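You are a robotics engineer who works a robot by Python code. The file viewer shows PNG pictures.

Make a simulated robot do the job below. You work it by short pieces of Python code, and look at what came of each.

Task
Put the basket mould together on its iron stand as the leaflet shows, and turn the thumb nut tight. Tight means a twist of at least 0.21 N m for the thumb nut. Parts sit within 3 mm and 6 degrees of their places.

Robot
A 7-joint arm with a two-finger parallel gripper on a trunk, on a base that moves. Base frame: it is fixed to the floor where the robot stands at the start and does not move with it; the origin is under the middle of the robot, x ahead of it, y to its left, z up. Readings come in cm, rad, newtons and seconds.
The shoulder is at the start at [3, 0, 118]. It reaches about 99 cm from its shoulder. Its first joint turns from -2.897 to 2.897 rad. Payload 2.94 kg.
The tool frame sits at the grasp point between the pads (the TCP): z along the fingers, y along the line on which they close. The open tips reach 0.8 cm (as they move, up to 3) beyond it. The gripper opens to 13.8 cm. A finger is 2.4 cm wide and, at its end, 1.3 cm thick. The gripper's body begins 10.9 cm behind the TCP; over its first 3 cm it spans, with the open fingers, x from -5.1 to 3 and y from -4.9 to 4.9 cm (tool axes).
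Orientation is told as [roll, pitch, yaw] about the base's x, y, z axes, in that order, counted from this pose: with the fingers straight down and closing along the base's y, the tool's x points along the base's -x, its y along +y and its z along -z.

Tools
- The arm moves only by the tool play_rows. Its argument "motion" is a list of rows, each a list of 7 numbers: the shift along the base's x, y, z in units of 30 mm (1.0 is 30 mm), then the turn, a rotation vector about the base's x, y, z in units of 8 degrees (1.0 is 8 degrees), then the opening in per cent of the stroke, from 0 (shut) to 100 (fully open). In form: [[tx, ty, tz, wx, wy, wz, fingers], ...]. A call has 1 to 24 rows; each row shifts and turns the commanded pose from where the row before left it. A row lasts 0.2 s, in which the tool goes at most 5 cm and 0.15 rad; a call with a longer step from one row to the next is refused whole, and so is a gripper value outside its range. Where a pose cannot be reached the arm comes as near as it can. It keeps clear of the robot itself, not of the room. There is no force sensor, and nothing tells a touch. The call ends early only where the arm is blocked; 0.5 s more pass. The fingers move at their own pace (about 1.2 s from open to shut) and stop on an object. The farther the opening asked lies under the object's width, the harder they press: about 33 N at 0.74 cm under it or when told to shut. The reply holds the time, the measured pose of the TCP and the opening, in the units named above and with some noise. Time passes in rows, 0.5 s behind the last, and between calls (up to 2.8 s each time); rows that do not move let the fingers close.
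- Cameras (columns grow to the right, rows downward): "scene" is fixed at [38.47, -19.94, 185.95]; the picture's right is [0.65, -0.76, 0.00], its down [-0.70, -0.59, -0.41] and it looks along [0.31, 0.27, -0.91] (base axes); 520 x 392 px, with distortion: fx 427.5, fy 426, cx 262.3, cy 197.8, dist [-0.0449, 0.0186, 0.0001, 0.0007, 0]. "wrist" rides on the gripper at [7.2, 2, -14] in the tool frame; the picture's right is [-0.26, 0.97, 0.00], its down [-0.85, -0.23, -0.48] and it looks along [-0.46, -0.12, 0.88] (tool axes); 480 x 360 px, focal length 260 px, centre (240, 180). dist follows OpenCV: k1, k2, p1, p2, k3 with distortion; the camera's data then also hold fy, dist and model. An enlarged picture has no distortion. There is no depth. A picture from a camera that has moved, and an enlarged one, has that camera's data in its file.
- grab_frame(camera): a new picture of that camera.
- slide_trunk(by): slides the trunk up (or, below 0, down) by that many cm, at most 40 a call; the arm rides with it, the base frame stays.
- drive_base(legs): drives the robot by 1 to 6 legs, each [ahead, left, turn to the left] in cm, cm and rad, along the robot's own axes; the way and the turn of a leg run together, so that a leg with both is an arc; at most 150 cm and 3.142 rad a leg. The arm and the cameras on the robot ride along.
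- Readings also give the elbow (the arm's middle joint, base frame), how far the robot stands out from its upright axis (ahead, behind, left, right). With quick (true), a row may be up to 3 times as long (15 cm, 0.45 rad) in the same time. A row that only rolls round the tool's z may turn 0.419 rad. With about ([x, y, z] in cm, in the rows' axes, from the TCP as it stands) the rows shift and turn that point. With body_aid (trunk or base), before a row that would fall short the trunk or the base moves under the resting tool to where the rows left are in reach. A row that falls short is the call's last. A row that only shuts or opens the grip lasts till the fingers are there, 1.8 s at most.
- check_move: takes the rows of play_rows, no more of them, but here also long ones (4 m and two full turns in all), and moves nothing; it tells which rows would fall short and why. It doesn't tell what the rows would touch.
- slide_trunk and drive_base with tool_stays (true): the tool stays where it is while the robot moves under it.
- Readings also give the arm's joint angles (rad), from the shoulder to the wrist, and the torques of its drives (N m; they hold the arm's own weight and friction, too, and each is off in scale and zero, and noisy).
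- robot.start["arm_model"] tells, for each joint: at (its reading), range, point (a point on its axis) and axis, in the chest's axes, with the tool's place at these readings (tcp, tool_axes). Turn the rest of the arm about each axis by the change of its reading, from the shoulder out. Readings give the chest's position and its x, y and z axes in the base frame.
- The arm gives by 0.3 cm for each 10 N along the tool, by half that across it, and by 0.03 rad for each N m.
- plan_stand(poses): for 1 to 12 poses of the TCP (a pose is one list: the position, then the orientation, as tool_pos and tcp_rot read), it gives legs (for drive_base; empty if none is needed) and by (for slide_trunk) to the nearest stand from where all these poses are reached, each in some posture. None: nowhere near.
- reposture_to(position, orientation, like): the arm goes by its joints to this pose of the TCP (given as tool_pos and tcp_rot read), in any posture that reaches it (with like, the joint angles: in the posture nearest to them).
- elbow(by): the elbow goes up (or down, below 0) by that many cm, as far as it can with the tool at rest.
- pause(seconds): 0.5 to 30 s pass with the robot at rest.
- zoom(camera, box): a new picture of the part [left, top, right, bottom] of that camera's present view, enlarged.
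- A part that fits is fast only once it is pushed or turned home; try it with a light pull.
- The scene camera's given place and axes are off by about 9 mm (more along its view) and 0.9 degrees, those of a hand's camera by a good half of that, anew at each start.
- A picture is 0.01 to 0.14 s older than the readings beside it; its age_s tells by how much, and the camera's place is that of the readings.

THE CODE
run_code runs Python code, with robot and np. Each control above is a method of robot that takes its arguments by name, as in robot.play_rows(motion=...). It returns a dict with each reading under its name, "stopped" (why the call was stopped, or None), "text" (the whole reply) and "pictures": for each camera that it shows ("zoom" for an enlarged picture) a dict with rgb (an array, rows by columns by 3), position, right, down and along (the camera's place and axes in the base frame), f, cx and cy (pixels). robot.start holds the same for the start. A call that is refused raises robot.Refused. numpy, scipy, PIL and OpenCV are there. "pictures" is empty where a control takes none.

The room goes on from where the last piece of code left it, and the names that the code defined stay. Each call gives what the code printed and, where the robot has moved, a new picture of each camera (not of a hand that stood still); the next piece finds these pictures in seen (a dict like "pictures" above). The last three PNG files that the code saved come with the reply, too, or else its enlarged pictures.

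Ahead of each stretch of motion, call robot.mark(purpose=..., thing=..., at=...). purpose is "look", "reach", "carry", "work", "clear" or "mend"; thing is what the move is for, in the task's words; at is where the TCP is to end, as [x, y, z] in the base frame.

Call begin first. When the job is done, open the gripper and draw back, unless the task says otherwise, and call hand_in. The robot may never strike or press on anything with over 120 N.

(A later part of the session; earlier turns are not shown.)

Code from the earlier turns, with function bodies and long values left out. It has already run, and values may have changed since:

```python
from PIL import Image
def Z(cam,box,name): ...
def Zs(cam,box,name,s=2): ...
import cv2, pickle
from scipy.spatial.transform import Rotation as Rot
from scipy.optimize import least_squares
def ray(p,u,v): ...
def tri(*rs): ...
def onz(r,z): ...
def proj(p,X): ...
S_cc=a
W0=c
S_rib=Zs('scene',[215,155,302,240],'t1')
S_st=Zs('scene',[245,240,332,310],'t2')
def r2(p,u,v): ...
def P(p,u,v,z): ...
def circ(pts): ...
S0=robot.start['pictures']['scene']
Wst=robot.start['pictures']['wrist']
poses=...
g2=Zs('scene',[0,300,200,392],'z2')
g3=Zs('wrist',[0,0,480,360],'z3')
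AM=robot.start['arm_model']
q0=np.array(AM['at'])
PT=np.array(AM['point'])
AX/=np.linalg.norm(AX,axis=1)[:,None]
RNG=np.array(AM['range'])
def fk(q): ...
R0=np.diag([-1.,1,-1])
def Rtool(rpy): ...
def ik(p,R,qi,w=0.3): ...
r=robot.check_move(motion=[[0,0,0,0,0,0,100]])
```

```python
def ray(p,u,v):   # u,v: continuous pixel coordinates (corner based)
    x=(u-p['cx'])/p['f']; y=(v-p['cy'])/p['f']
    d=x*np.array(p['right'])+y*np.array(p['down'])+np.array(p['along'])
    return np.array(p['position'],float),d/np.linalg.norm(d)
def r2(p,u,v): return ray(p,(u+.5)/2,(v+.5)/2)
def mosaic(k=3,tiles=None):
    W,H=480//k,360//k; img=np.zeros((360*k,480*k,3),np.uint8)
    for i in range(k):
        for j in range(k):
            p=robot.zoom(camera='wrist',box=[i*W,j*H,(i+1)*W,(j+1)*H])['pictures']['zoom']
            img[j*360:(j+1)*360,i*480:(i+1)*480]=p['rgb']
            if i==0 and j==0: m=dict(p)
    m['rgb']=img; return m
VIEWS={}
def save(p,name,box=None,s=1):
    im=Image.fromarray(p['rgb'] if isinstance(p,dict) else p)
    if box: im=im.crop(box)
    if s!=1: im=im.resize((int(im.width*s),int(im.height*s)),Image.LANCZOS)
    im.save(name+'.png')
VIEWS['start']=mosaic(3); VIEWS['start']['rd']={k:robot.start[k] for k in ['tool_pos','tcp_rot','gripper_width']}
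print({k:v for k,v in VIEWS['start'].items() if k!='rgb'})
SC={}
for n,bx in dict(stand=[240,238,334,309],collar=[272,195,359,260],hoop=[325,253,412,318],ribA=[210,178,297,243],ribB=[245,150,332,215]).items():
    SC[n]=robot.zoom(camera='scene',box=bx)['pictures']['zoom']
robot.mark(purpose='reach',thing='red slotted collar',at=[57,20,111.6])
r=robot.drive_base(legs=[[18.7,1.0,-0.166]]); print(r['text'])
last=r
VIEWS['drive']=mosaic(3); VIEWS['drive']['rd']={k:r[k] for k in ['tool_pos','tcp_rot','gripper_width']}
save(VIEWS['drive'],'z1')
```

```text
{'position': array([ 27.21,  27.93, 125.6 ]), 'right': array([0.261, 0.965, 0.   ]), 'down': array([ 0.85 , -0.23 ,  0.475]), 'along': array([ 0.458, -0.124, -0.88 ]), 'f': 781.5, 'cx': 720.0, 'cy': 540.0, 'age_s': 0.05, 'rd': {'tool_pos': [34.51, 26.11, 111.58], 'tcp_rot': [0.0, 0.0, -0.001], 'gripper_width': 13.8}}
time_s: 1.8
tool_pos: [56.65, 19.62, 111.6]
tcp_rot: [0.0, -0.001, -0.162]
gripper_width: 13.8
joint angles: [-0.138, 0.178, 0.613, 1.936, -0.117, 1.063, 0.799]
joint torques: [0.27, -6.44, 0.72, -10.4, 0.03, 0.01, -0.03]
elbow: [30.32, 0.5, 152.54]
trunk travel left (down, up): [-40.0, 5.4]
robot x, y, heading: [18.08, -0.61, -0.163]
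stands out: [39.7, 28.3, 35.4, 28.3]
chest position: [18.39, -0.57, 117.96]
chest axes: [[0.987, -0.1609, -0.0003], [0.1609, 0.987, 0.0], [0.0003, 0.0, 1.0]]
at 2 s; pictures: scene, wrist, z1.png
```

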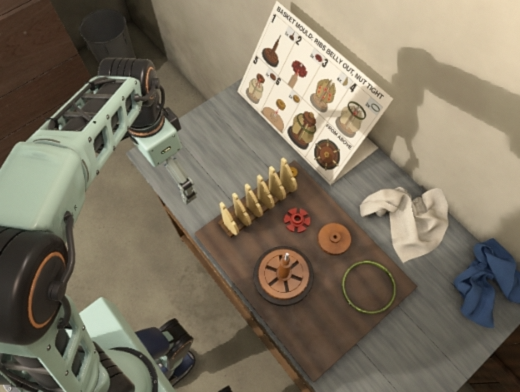

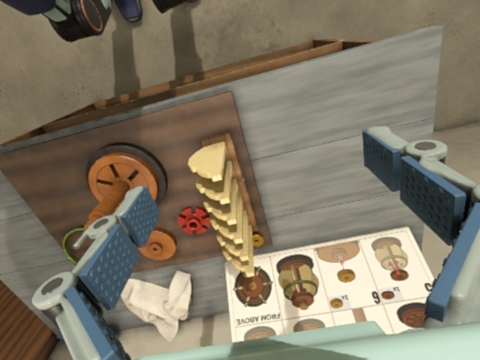

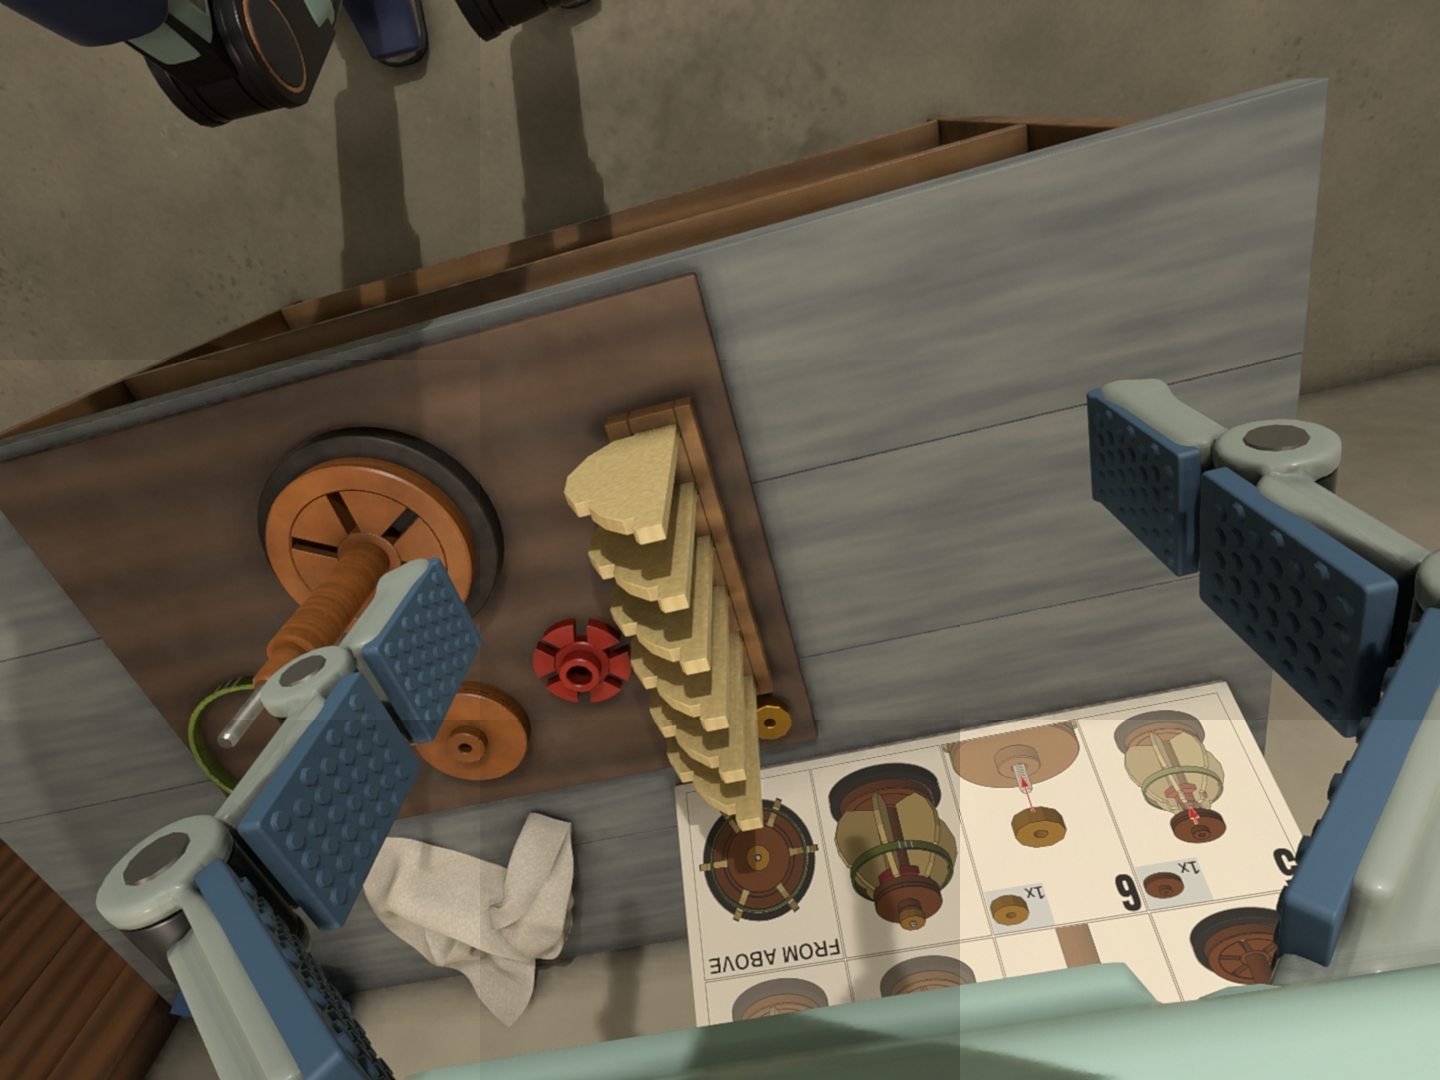

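```python
D=np.radians
# nominal camera mount in the tool frame
def mount(a=D(15.1),t=D(28.3),pos=(7.24,1.93,-14.0)):
    rt=np.array([-np.sin(a),np.cos(a),0]); al=np.array([-np.cos(a)*np.sin(t),-np.sin(a)*np.sin(t),np.cos(t)])
    return np.c_[rt,np.cross(al,rt),al],np.array(pos)
MR,MT=mount()
def camR(p):
    R=np.c_[p['right'],p['down'],p['along']]; U,_,Vt=np.linalg.svd(R); return U@Vt
def toolpose(p):
    R=camR(p)@MR.T; return np.array(p['position'])-R@MT,R
def rpy(R): return Rot.from_matrix(R@R0.T).as_euler('xyz')
for n,v in VIEWS.items():
    t,R=toolpose(v); print(n,t,rpy(R)*1000,v['rd'])
LOG=[]
CMD=dict(p=np.array(last['tool_pos'],float),yaw=-0.162,w=13.8)
t,R=toolpose(VIEWS['drive']); CMD['p']=t.copy(); CMD['yaw']=rpy(R)[2]
def plan(keys,v=4.0,wv=0.14,cut=3.0,nmin=2,ease=True):
    """keys: list of (pos,yaw,width). rounded corners, eased ends. returns absolute samples"""
    K=[np.r_[CMD['p'],CMD['yaw'],CMD['w']]]+[np.r_[k[0],k[1],k[2]] for k in keys]
    pts=[K[0]]
    for i in range(1,len(K)-1):
        a,b,c=K[i-1],K[i],K[i+1]
        la=np.linalg.norm((b-a)[:3])+1e-9; lc=np.linalg.norm((c-b)[:3])+1e-9
        A=b+(a-b)*min(.5,cut/la); C=b+(c-b)*min(.5,cut/lc)
        for s in np.linspace(0,1,15): pts.append((1-s)**2*A+2*s*(1-s)*b+s*s*C)
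    pts.append(K[-1]); pts=np.array(pts); d=np.diff(pts,axis=0)
    e=np.maximum.reduce([np.linalg.norm(d[:,:3],axis=1)/v,abs(d[:,3])/wv,abs(d[:,4])/2.3])+1e-9
    s=np.r_[0,np.cumsum(e)]; L=s[-1]
    n=max(nmin,int(np.ceil(L+(1.5 if ease else 0))))
    while True:
        wts=np.ones(n)
        if ease and n>=2: wts[0]=.5; wts[-1]=.35
        if ease and n>=4: wts[-2]=.75
        if L/wts.sum()<=1.0001: break
        n+=1
    ss=np.cumsum(wts)/wts.sum()*L
    return np.array([np.interp(ss,s,pts[:,j]) for j in range(5)]).T
def rows_of(S):
    prev=np.r_[CMD['p'],CMD['yaw']]; rows=[]
    for s in S:
        d=s[:4]-prev; prev=s[:4]
        rows.append([d[0]/3,d[1]/3,d[2]/3,0,0,np.degrees(d[3])/8,float(np.clip(s[4]/13.8*100,0,100))])
    return [[float(x) for x in r] for r in rows]
def play(S,show=True):
    global last
    S=np.array(S)
    for i in range(0,len(S),24):
        part=S[i:i+24]; r=robot.play_rows(motion=rows_of(part)); last=r
        CMD['p']=part[-1,:3].copy(); CMD['yaw']=part[-1,3]; CMD['w']=part[-1,4]
        p=r['pictures'].get('wrist') or robot.grab_frame(camera='wrist')['pictures']['wrist']
        t,R=toolpose(p)
        LOG.append(dict(cmd=np.r_[CMD['p'],CMD['yaw']],pos=r['tool_pos'],rot=r['tcp_rot'],cam={k:v for k,v in p.items() if k!='rgb'},q=r['joint angles'],tau=r['joint torques'],w=r['gripper_width']))
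        if show: print('t',r['time_s'],'rows',len(part),'cmd',CMD['p'],round(np.degrees(CMD['yaw']),2),'| read',r['tool_pos'],r['tcp_rot'],'w',r['gripper_width'],'| cam-based',t,np.degrees(rpy(R)),'\n   q',r['joint angles'],'tau',r['joint torques'],'elbow',r['elbow'],'trunk',r['trunk travel left (down, up)'])
        if r['stopped']: print('STOPPED',r['stopped'],r['text']); return r
    return r
def go(keys,check=False,**k):
    S=plan(keys,**k)
    if check:
        c=robot.check_move(motion=rows_of(S[:24]))
        if 'every row is in reach' not in c['text']: print(c['text']); raise RuntimeError('not in reach')
    return play(S)
def view(name,k=3):
    m=mosaic(k); m['rd']={kk:last[kk] for kk in ['tool_pos','tcp_rot','gripper_width']}; VIEWS[name]=m; return m
robot.mark(purpose='reach',thing='red slotted collar',at=[75.6,-0.4,82])
go([([67,5,108],D(28),9.0)],check=True)
save(view('a1'),'z1')
```

```text
start [ 34.457  25.995 111.604] [-0.05  -0.572 -0.562] {'tool_pos': [34.51, 26.11, 111.58], 'tcp_rot': [0.0, 0.0, -0.001], 'gripper_width': 13.8}
drive [ 56.68   19.658 111.468] [   0.218   -2.498 -161.481] {'tool_pos': [56.65, 19.62, 111.6], 'tcp_rot': [0.0, -0.001, -0.162], 'gripper_width': 13.8}
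t 3.6 rows 7 cmd [ 67.   5. 108.] 28.0 | read [66.85, 5.01, 108.19] [-0.006, 0.003, 0.486] w 9.0 | cam-based [ 66.897   4.955 108.126] [-0.186  0.082 27.837] 
   q [0.157, 0.363, 0.552, 1.812, -0.223, 1.03, -0.168] tau [0.64, -7.88, 1.95, -9.74, 0.14, 0.0, -0.09] elbow [36.52, -3.86, 150.79] trunk [-40.0, 5.4]
at 4 s; pictures: scene, wrist, z1.png
```

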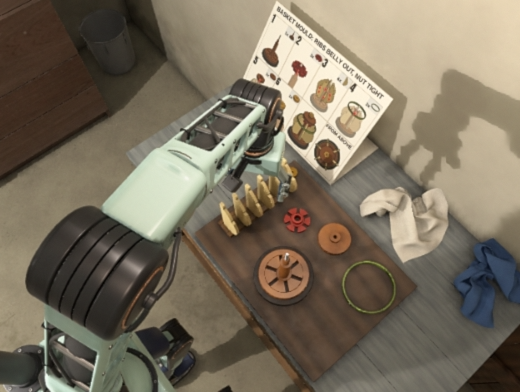

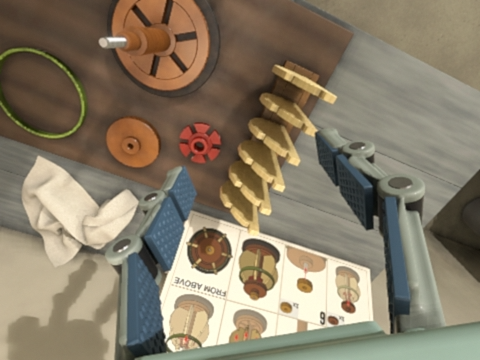

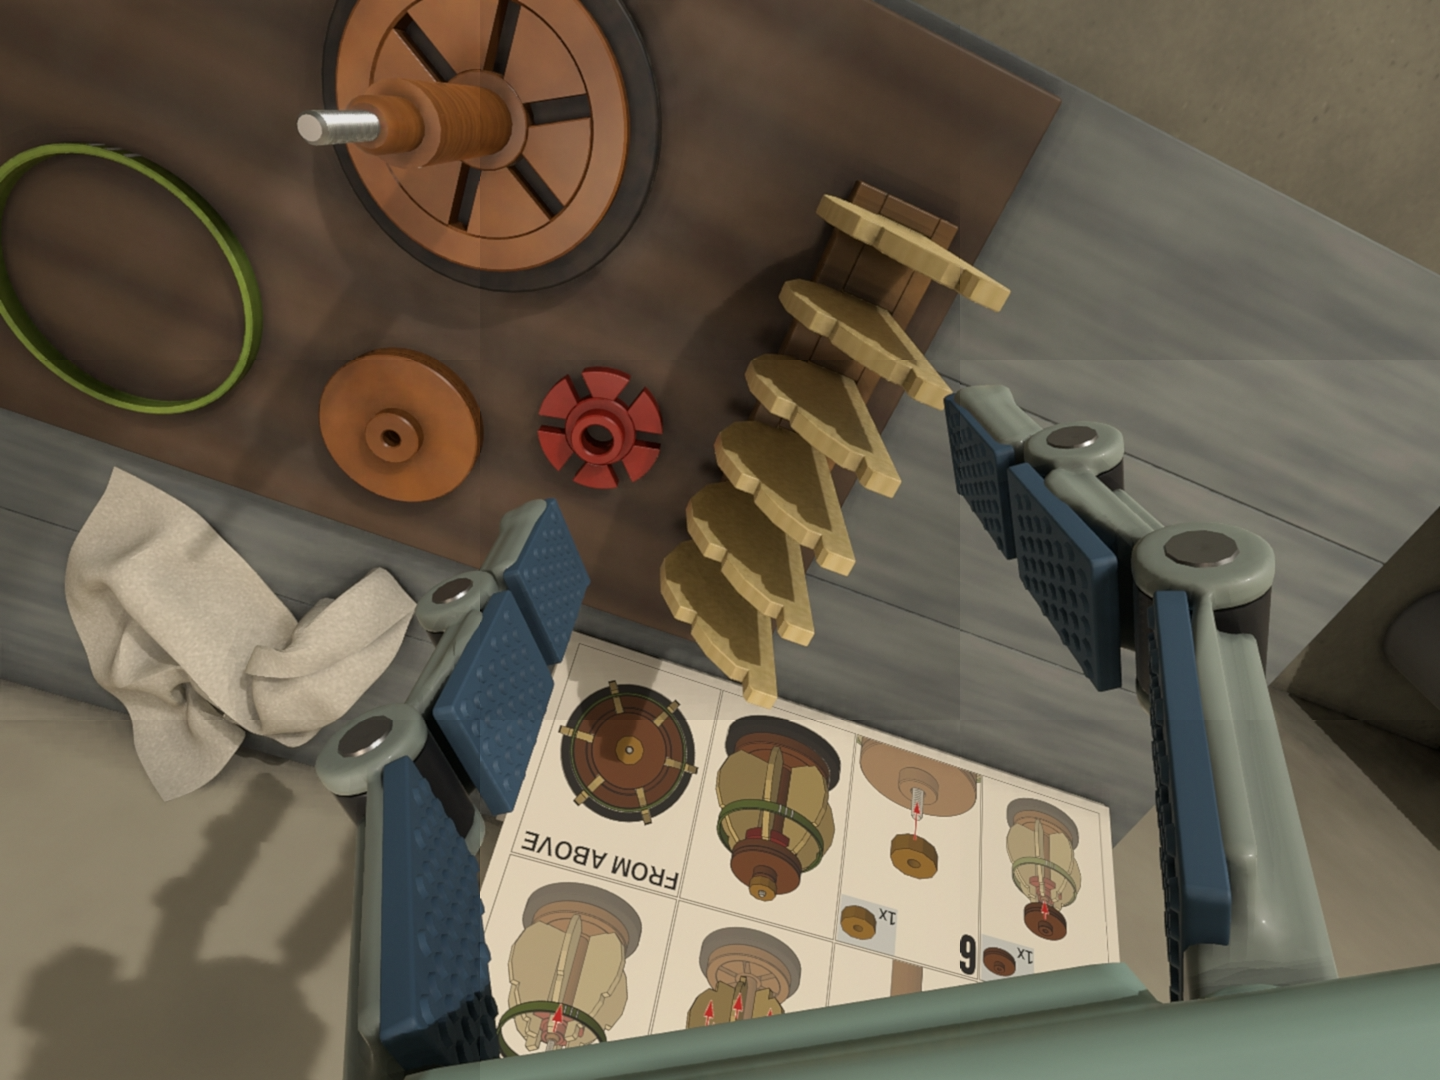

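```python
p=robot.grab_frame(camera='wrist')['pictures']['wrist']; print(p['position'],VIEWS['a1']['position'])
def up(p,s=2):
    q={k:v for k,v in p.items()}; q['f']=p['f']*s; q['cx']=p['cx']*s; q['cy']=p['cy']*s
    q['rgb']=cv2.resize(p['rgb'],None,fx=s,fy=s,interpolation=cv2.INTER_CUBIC); return q
PICS=dict(W0=(up(W0),'start'),drive=(VIEWS['drive'],'drive'),a1=(VIEWS['a1'],'a1'),cc=(up(S_cc),'scene'),rib=(up(S_rib),'scene'),st=(up(S_st),'scene'))
OBS=dict(a1=dict(tip=(311,127),col=(597,436),cap=(391,438),bnl=(1061,99),r1=(992,294),r3=(882,484),r4=(836,560),r5=(796,630),r6=(761,694)),
 drive=dict(tip=(226,741),col=(580,673),cap=(465,747),nut=(769,722),bnl=(694,273),bfl=(817,738),r1=(650,534),r2=(674,603),r3=(696,665),r4=(715,722),r5=(733,776),r6=(749,823)),
 W0=dict(col=(448,444),cap=(272,512),nut=(692,520),r1=(592,432),r2=(605,499),r3=(619,561),r4=(631,619),r5=(644,672),bnl=(685,17),bfl=(750,531)),
 cc=dict(col=(265,281),cap=(717,503),tip=(145,710)),
 rib=dict(r1=(189,457),r2=(306,372),r3=(421,289),r4=(534,207),r5=(645,127),r6=(753,48),bfl=(850,46),col=(877,581)),
 st=dict(tip=(503,157)))
def corr(p,key,mo,sc,vp):
    R=camR(p); t=np.array(p['position'],float)
    if key=='scene': return t+sc[:3],Rot.from_rotvec(sc[3:]).as_matrix()@R
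    tt,Rt=toolpose(p); d=vp[key]
    tt=tt+d[:3]; Rt=Rot.from_rotvec(d[3:]).as_matrix()@Rt
    return tt+Rt@(MT+mo[:3]), Rt@Rot.from_rotvec(mo[3:]).as_matrix()@MR
def prj(p,cam,X):
    Y=(np.asarray(X,float)-cam[0])@cam[1]; return np.stack([p['cx']+p['f']*Y[...,0]/Y[...,2],p['cy']+p['f']*Y[...,1]/Y[...,2]],-1)
names=sorted({n for o in OBS.values() for n in o}); vk=['start','drive','a1']
X0=np.array([tri(*[ray(PICS[v][0],*(np.array(OBS[v][n])+.5)) for v in OBS if n in OBS[v]])[0] for n in names])
def unp(x): return x[:6],x[6:12],{k:x[12+6*i:18+6*i] for i,k in enumerate(vk)},x[12+6*len(vk):].reshape(-1,3)
def res(x):
    mo,sc,vp,X=unp(x); o=[mo[:3]/.35,mo[3:]/D(.35),sc[:3]/.7,sc[3:]/D(.6)]
    for d in vp.values(): o+=[d[:3]/.06,d[3:]/.002]
    for v,ob in OBS.items():
        p,key=PICS[v]; cam=corr(p,key,mo,sc,vp)
        for n,uv in ob.items(): o.append((prj(p,cam,X[names.index(n)])-np.array(uv)-.5)/1.2)
    return np.concatenate(o)
s=least_squares(res,np.r_[np.zeros(12+6*len(vk)),X0.ravel()]); mo,sc,vp,X=unp(s.x)
sd=np.sqrt(np.diag(np.linalg.inv(s.jac.T@s.jac)))
print('mount',mo[:3],np.degrees(mo[3:]),sd[:3],np.degrees(sd[3:6])); print('scene',sc[:3],np.degrees(sc[3:])); print(vp, 'rms',np.sqrt(np.mean(s.fun**2)))
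for i,n in enumerate(names): print(n,X[i],sd[12+6*len(vk):].reshape(-1,3)[i])
save(VIEWS['drive'],'z1',(1050,350,1440,760),2.5); save(VIEWS['drive'],'z2',(200,530,520,950),2.5)
```

```text
[ 59.59   3.33 122.13] [ 59.59   3.33 122.13]
mount [ 0.335 -0.54   0.259] [ 0.568 -0.144  0.3  ] [0.194 0.184 0.323] [0.198 0.18  0.175]
scene [ 0.636 -0.053  1.03 ] [-0.388  0.182  0.378]
{'start': array([ 0.037, -0.   , -0.011,  0.   , -0.001, -0.   ]), 'drive': array([-0.058,  0.007,  0.033,  0.   ,  0.002, -0.   ]), 'a1': array([ 0.017, -0.006, -0.029,  0.   , -0.002, -0.   ])} rms 0.649075146471889
bfl [90.13  11.313 80.215] [0.224 0.196 0.487]
bnl [55.694 17.46  80.068] [0.206 0.199 0.407]
cap [ 78.052 -11.512  83.154] [0.224 0.252 0.458]
col [75.886 -0.896 82.687] [0.202 0.218 0.449]
nut [85.692  9.177 82.113] [0.406 0.232 0.554]
r1 [62.864 12.383 94.707] [0.174 0.176 0.378]
r2 [66.59  11.69  94.678] [0.171 0.174 0.386]
r3 [70.343 11.041 94.635] [0.167 0.173 0.391]
r4 [74.045 10.354 94.627] [0.166 0.173 0.398]
r5 [77.796  9.698 94.579] [0.169 0.173 0.405]
r6 [81.517  9.049 94.535] [0.179 0.176 0.413]
tip [62.105 -7.501 99.793] [0.199 0.219 0.375]
at 4 s; pictures: z1.png, z2.png
```

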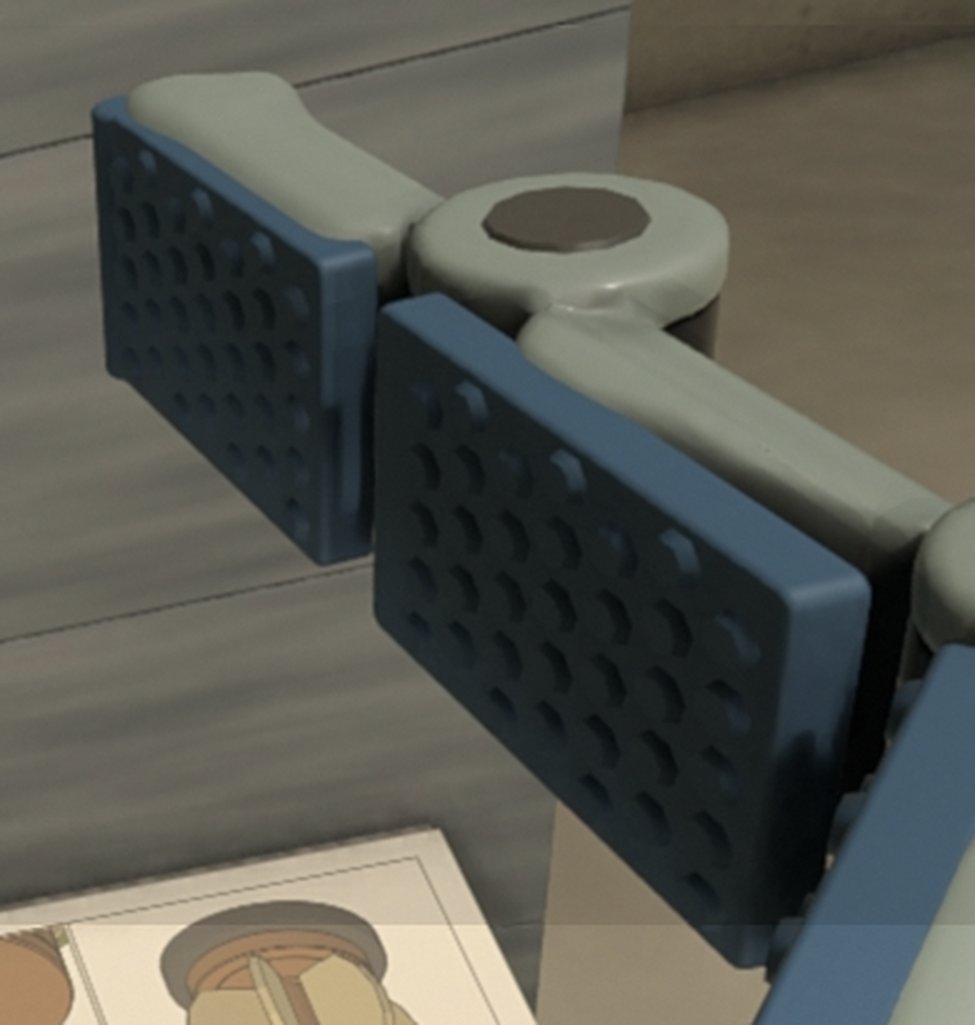

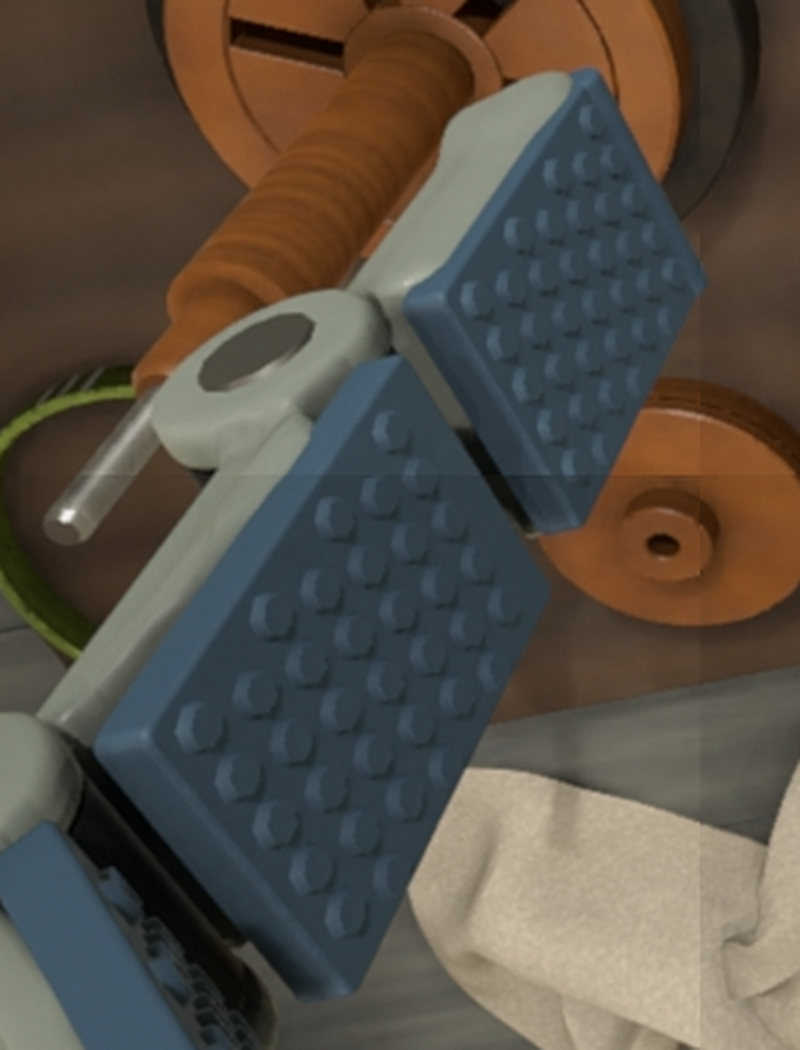

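```python
save(VIEWS['a1'],'z1',(920,370,1300,720),2.5); save(VIEWS['a1'],'z2',(300,480,620,840),2.5)
```

```text
at 4 s; pictures: z1.png, z2.png
```

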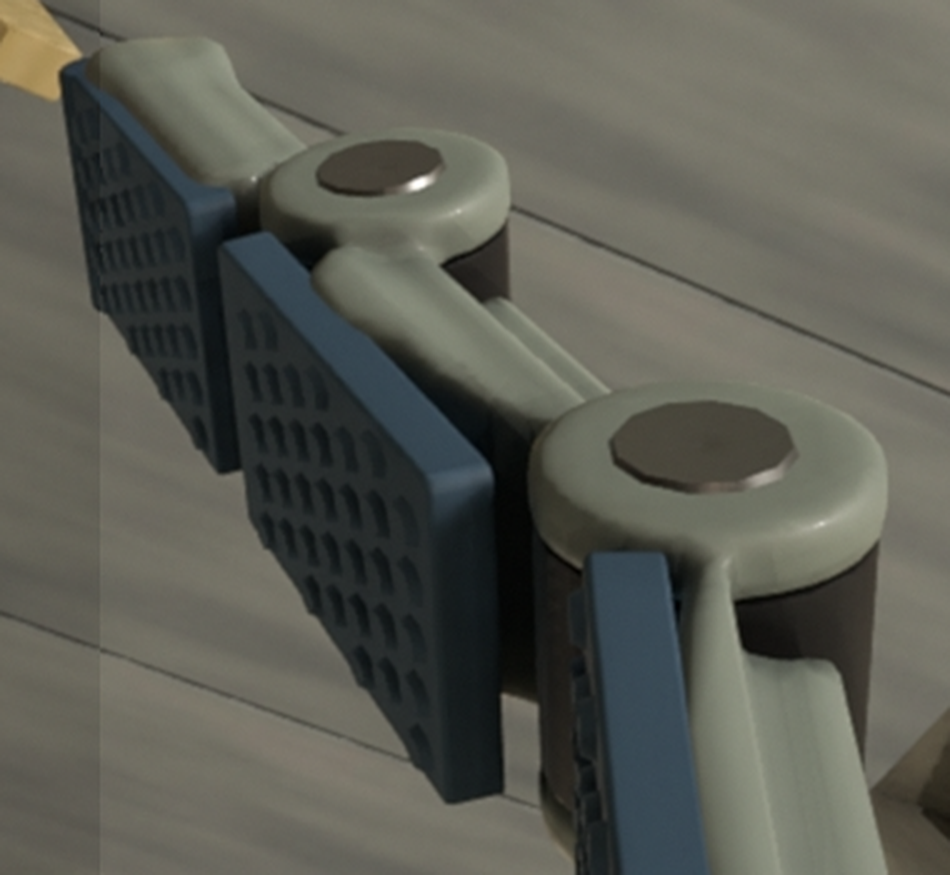

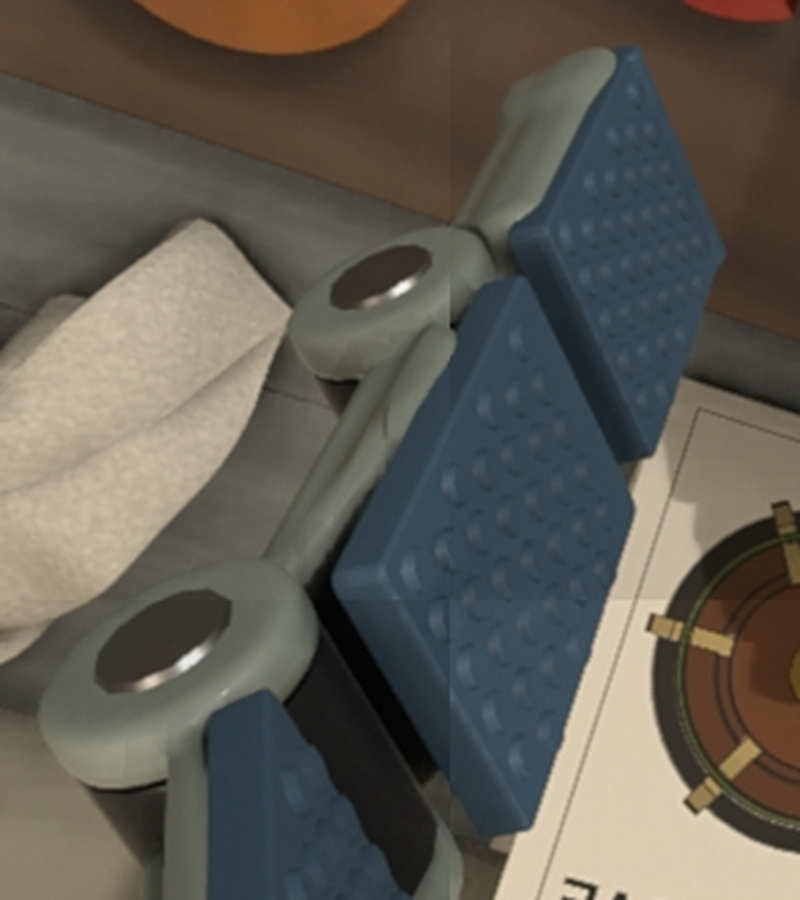

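```python
def cr(o,pts): return [np.array(o)+(np.array(q)+.5)/2.5 for q in pts]
FING=[(13.8,+1,cr((1050,350),[(92,108),(106,375),(320,264),(320,566),(380,309),(374,617),(789,594),(737,969),(567,217)])),
(13.8,-1,cr((200,530),[(596,68),(708,282),(437,299),(582,527),(401,354),(550,593),(148,744),(356,992),(257,351)])),
(9.0,+1,cr((920,370),[(60,71),(93,304),(190,199),(220,474),(222,244),(248,513),(430,477),(446,804),(379,166)])),
(9.0,-1,cr((300,480),[(637,45),(725,257),(544,228),(652,457),(526,275),(636,511),(385,573),(531,830),(382,277)]))]
def fpts(fp,w,sg,zt):
    hx,dy,l1,l2,l3,px,py,pz,hx2,dy2=fp
    y=sg*(w/2+dy); y2=sg*(w/2+dy2)
    return np.array([[hx,y,zt],[-hx,y,zt],[hx,y,zt-l1],[-hx,y,zt-l1],[hx2,y2,zt-l2],[-hx2,y2,zt-l2],[hx2,y2,zt-l3],[-hx2,y2,zt-l3],[px,sg*(w/2+py),zt-pz]])
PW=VIEWS['a1']
def fres(mo,fp,zts):
    cam=(MT+mo[:3],Rot.from_rotvec(mo[3:]).as_matrix()@MR); o=[]
    for w,sg,uv in FING: o.append((prj(PW,cam,fpts(fp,w,sg,zts[w]))-np.array(uv)).ravel()/1.0)
    return np.concatenate(o)
def res2(x):
    y=x[12:]; return np.r_[res(y),fres(y[:6],x[:10],{13.8:x[10],9.0:x[11]}),(x[10]-.8)/.15,x[1]/.15]
s2=least_squares(res2,np.r_[1.2,0,2.6,3,6,1.3,1,3,1.2,0,.8,2.3,s.x]); mo,sc,vp,X=unp(s2.x[12:])
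sd=np.sqrt(np.diag(np.linalg.inv(s2.jac.T@s2.jac)))
print('fingers',s2.x[:12],sd[:12]); sd=sd[12:]
print('mount',mo[:3],np.degrees(mo[3:]),sd[:3],np.degrees(sd[3:6])); print('scene',sc[:3],np.degrees(sc[3:])); print(vp, 'rms',np.sqrt(np.mean(s2.fun**2)))
print(fres(mo,s2.x[:10],{13.8:s2.x[10],9.0:s2.x[11]}).reshape(4,-1))
for i,n in enumerate(names): print(n,X[i],sd[12+6*len(vk):].reshape(-1,3)[i])
```

```text
fingers [1.198 0.219 3.445 4.087 7.537 1.33  1.5   3.84  1.167 0.292 0.946 2.676] [0.007 0.02  0.023 0.028 0.035 0.032 0.037 0.064 0.006 0.019 0.136 0.138]
mount [ 0.489 -0.622 -0.317] [0.039 0.354 0.506] [0.027 0.023 0.143] [0.063 0.098 0.05 ]
scene [ 0.683 -0.712  1.879] [-0.041  0.595  0.206]
{'start': array([ 0.056,  0.023,  0.051, -0.001, -0.003,  0.   ]), 'drive': array([-0.073, -0.041,  0.063, -0.002,  0.002,  0.   ]), 'a1': array([ 0.011,  0.023, -0.127,  0.001, -0.003, -0.   ])} rms 1.2032134712984903
[[ 1.17  -1.7    1.88  -3.855 -1.902  0.089 -1.138  2.079  0.395 -1.73   1.463 -1.257 -1.057  1.371  1.074  0.184 -1.501  0.014]
 [-0.917  0.101 -2.184 -0.768  2.874 -1.329  1.087  2.456  0.317  0.302 -1.25  -0.915  0.325 -2.391 -1.08   3.367 -0.809  0.413]
 [ 2.446 -2.235  3.161 -1.39  -2.346  3.595 -0.991  2.068  0.299 -0.461  2.333  0.775 -2.349  2.329 -0.254 -0.294  0.647  0.309]
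 [-2.286  0.601 -2.915 -1.486  2.073 -0.096  1.835  1.35  -1.214  0.057 -1.212 -1.753  1.614 -1.931  1.705 -0.072 -0.583 -0.155]]
bfl [89.862 11.372 80.124] [0.186 0.094 0.269]
bnl [55.176 17.684 80.442] [0.089 0.069 0.209]
cap [ 77.674 -11.593  82.955] [0.138 0.119 0.248]
col [75.511 -0.887 82.598] [0.123 0.089 0.238]
nut [85.381  9.235 82.068] [0.381 0.147 0.389]
r1 [62.509 12.453 94.937] [0.071 0.053 0.175]
r2 [66.262 11.734 94.857] [0.082 0.057 0.181]
r3 [70.041 11.075 94.78 ] [0.086 0.058 0.183]
r4 [73.769 10.37  94.734] [0.096 0.061 0.188]
r5 [77.545  9.698 94.649] [0.109 0.064 0.193]
r6 [81.284  9.032 94.594] [0.128 0.071 0.209]
tip [61.724 -7.613 99.925] [0.072 0.087 0.184]
at 4 s; pictures: none, as the robot has not moved
```

```python
save(VIEWS['start'],'z1',(540,680,760,980),4); save(VIEWS['drive'],'z2',(540,380,800,680),4); save(VIEWS['a1'],'z3',(640,160,1040,720),2.2)
```

```text
at 4 s; pictures: z1.png, z2.png, z3.png
```

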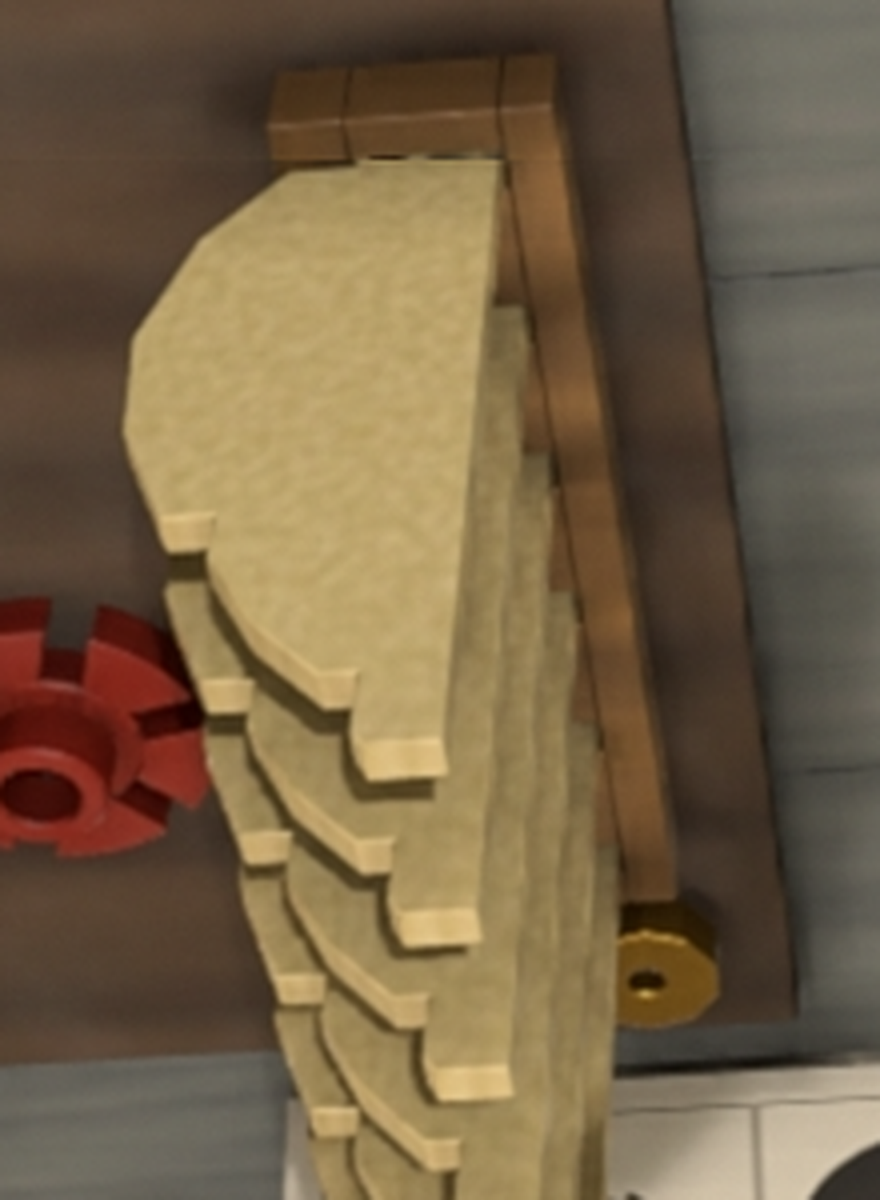

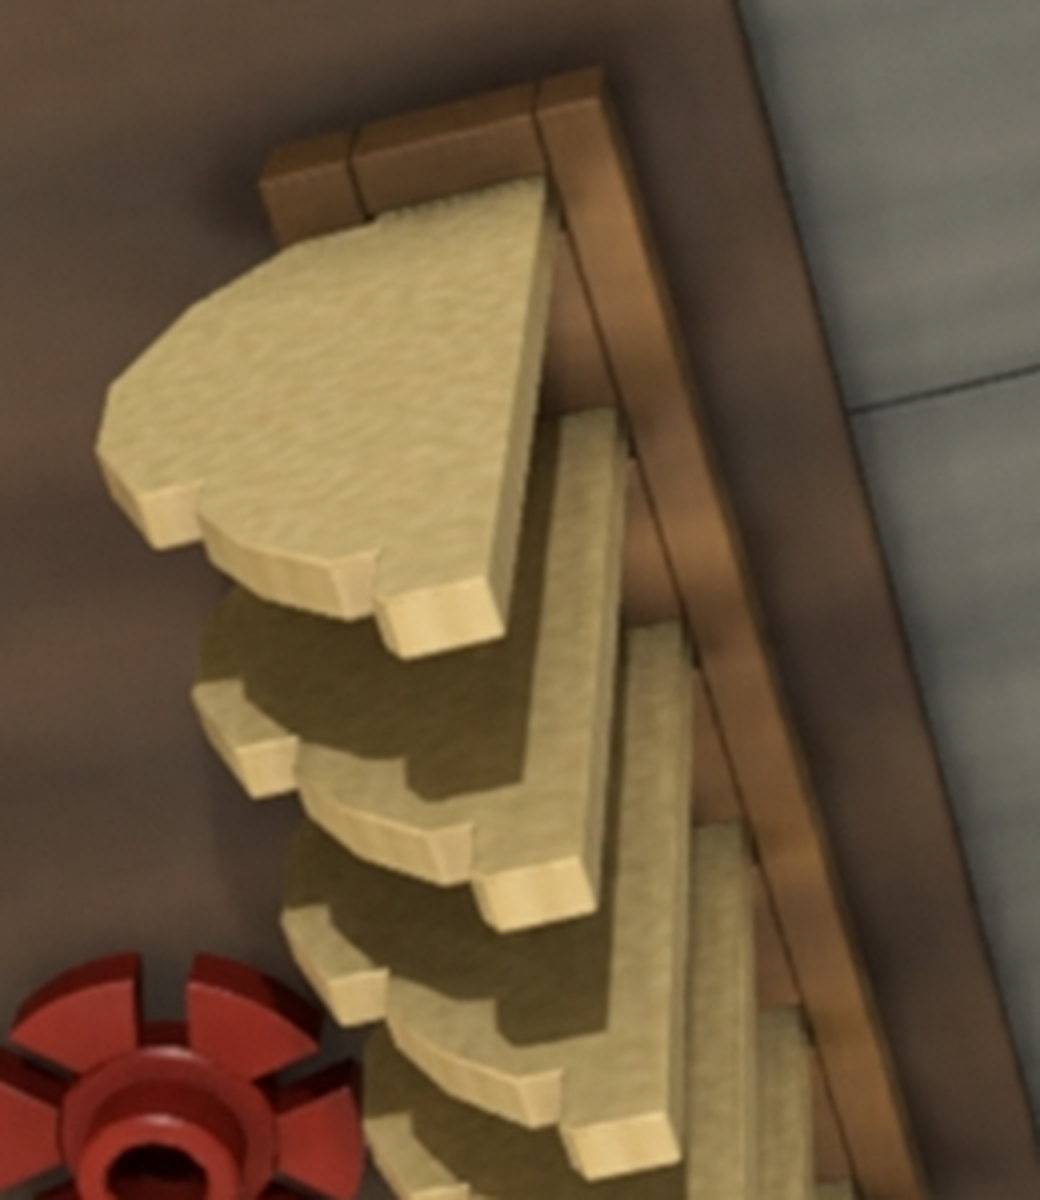

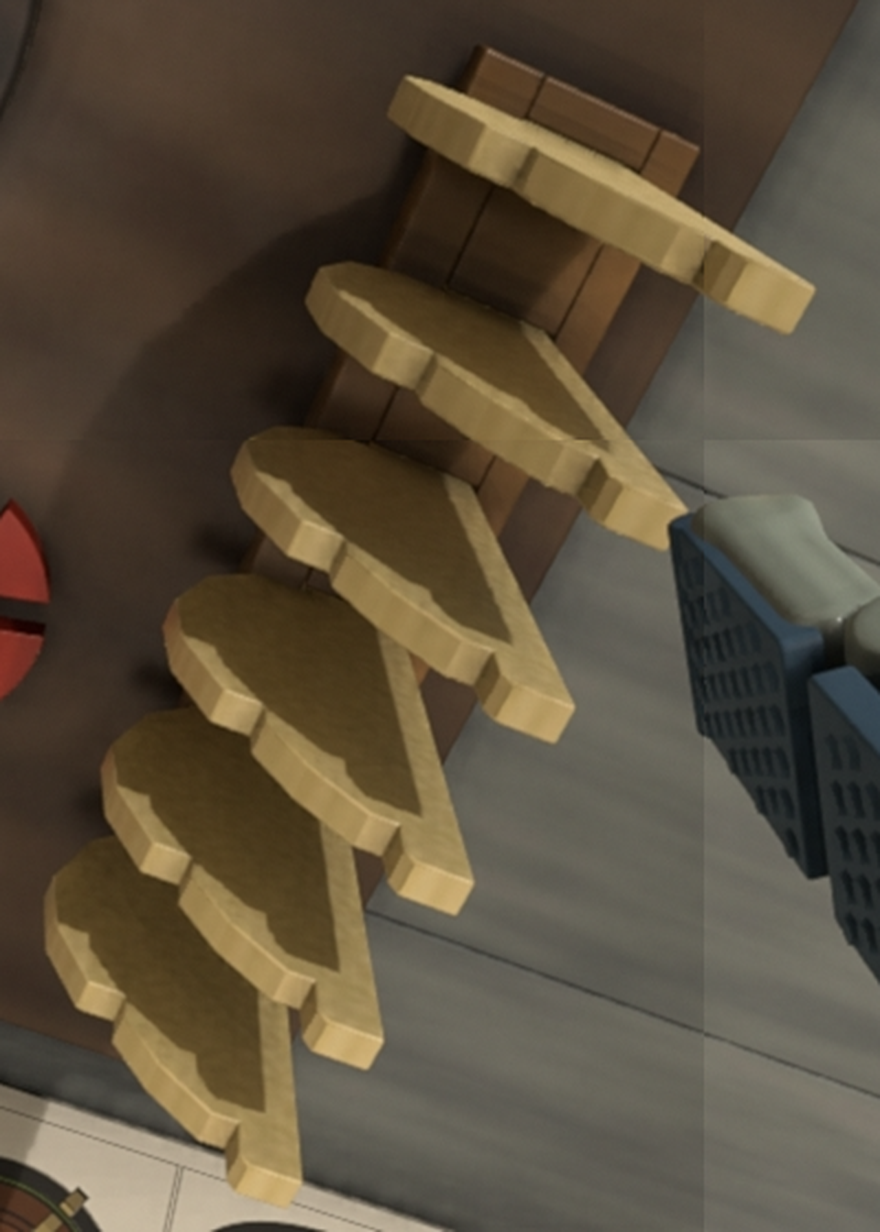

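```python
def cray(p,cam,u,v):
    d=cam[1]@np.array([(u-p['cx'])/p['f'],(v-p['cy'])/p['f'],1]); return cam[0],d/np.linalg.norm(d)
def onplane(r,p0,n): o,d=r; return o+d*((p0-o)@n)/(d@n)
ra=D(-10.35); nr=np.array([np.cos(ra),np.sin(ra),0]); er=np.array([np.sin(ra),-np.cos(ra),0])
r1=X[names.index('r1')]
cam=corr(VIEWS['start'],'start',mo,sc,vp)
for q in [(503,162),(357,160),(355,168),(287,172),(200,240),(132,342),(123,430),(160,517),(215,513),(208,552),(250,625),(318,673),(358,669),(351,720),(366,742),(442,738)]:
    Y=onplane(cray(VIEWS['start'],cam,540+(q[0]+.5)/4,680+(q[1]+.5)/4),r1-.35*nr,nr)-r1; print(q,round(Y@er,2),round(Y[2],2))
cam=corr(VIEWS['drive'],'drive',mo,sc,vp)
for q in [(545,178),(378,214),(376,222),(298,242),(190,305),(110,385),(96,450),(140,492),(205,480),(198,510),(248,545),(330,560),(380,550),(374,588),(387,596),(485,576)]:
    Y=onplane(cray(VIEWS['drive'],cam,540+(q[0]+.5)/4,380+(q[1]+.5)/4),r1-.35*nr,nr)-r1; print(q,round(Y@er,2),round(Y[2],2))
for q in [(485,576),(505,635),(405,659),(387,596)]:
    Y=onz(cray(VIEWS['drive'],cam,540+(q[0]+.5)/4,380+(q[1]+.5)/4),r1[2])-r1; print(q,round(Y@er,2),round(Y@nr,2))
# stand features by the a1 view
cam=corr(VIEWS['a1'],'a1',mo,sc,vp); tip=X[names.index('tip')]
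ax=(np.r_[tip[:2],0],np.array([0,0,1.]))
for n,q in dict(spig=(368,125),sh=(412,124),hub=(489,121)).items(): print(n,tri(cray(VIEWS['a1'],cam,*q),ax))
save(VIEWS['a1'],'z1',(280,0,680,310),3)
```

```text
(503, 162) -0.73 -12.45
(357, 160) 1.96 -12.78
(355, 168) 1.98 -12.57
(287, 172) 3.22 -12.59
(200, 240) 4.57 -10.96
(132, 342) 5.37 -8.55
(123, 430) 5.18 -6.54
(160, 517) 4.26 -4.63
(215, 513) 3.37 -4.63
(208, 552) 3.37 -3.85
(250, 625) 2.5 -2.36
(318, 673) 1.34 -1.39
(358, 669) 0.74 -1.42
(351, 720) 0.75 -0.5
(366, 742) 0.49 -0.1
(442, 738) -0.63 -0.09
(545, 178) -0.57 -13.03
(378, 214) 2.04 -13.27
(376, 222) 2.04 -12.93
(298, 242) 3.25 -12.89
(190, 305) 4.68 -11.28
(110, 385) 5.45 -8.82
(96, 450) 5.22 -6.54
(140, 492) 4.29 -4.76
(205, 480) 3.41 -4.65
(198, 510) 3.36 -3.76
(248, 545) 2.51 -2.36
(330, 560) 1.37 -1.4
(380, 550) 0.76 -1.36
(374, 588) 0.73 -0.38
(387, 596) 0.54 -0.1
(485, 576) -0.6 -0.03
(485, 576) -0.61 -0.36
(505, 635) -0.61 0.4
(405, 659) 0.56 0.42
(387, 596) 0.52 -0.39
spig (array([61.707, -7.617, 96.462]), [0.02, 0.02])
sh (array([61.697, -7.619, 92.8  ]), [0.03, 0.03])
hub (array([61.646, -7.629, 83.077]), [0.08, 0.08])
at 4 s; pictures: z1.png
```

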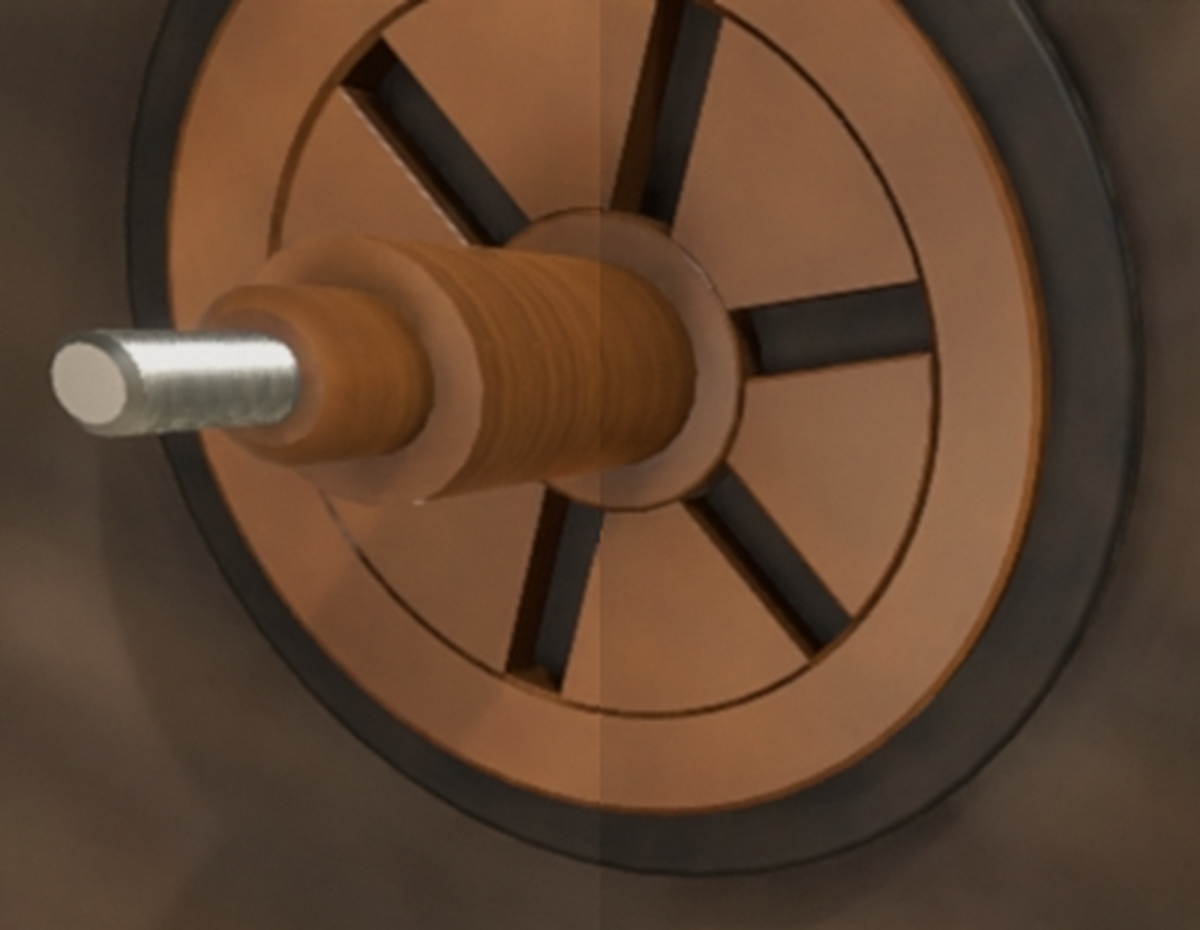

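```python
from scipy.ndimage import map_coordinates, gaussian_filter1d
from matplotlib.path import Path as MPath
```

```text
Traceback (most recent call last):
  File "code17", line 3, in <module>
    from matplotlib.path import Path as MPath
ModuleNotFoundError: No module named 'matplotlib'
at 4 s; pictures: none, as the robot has not moved
```

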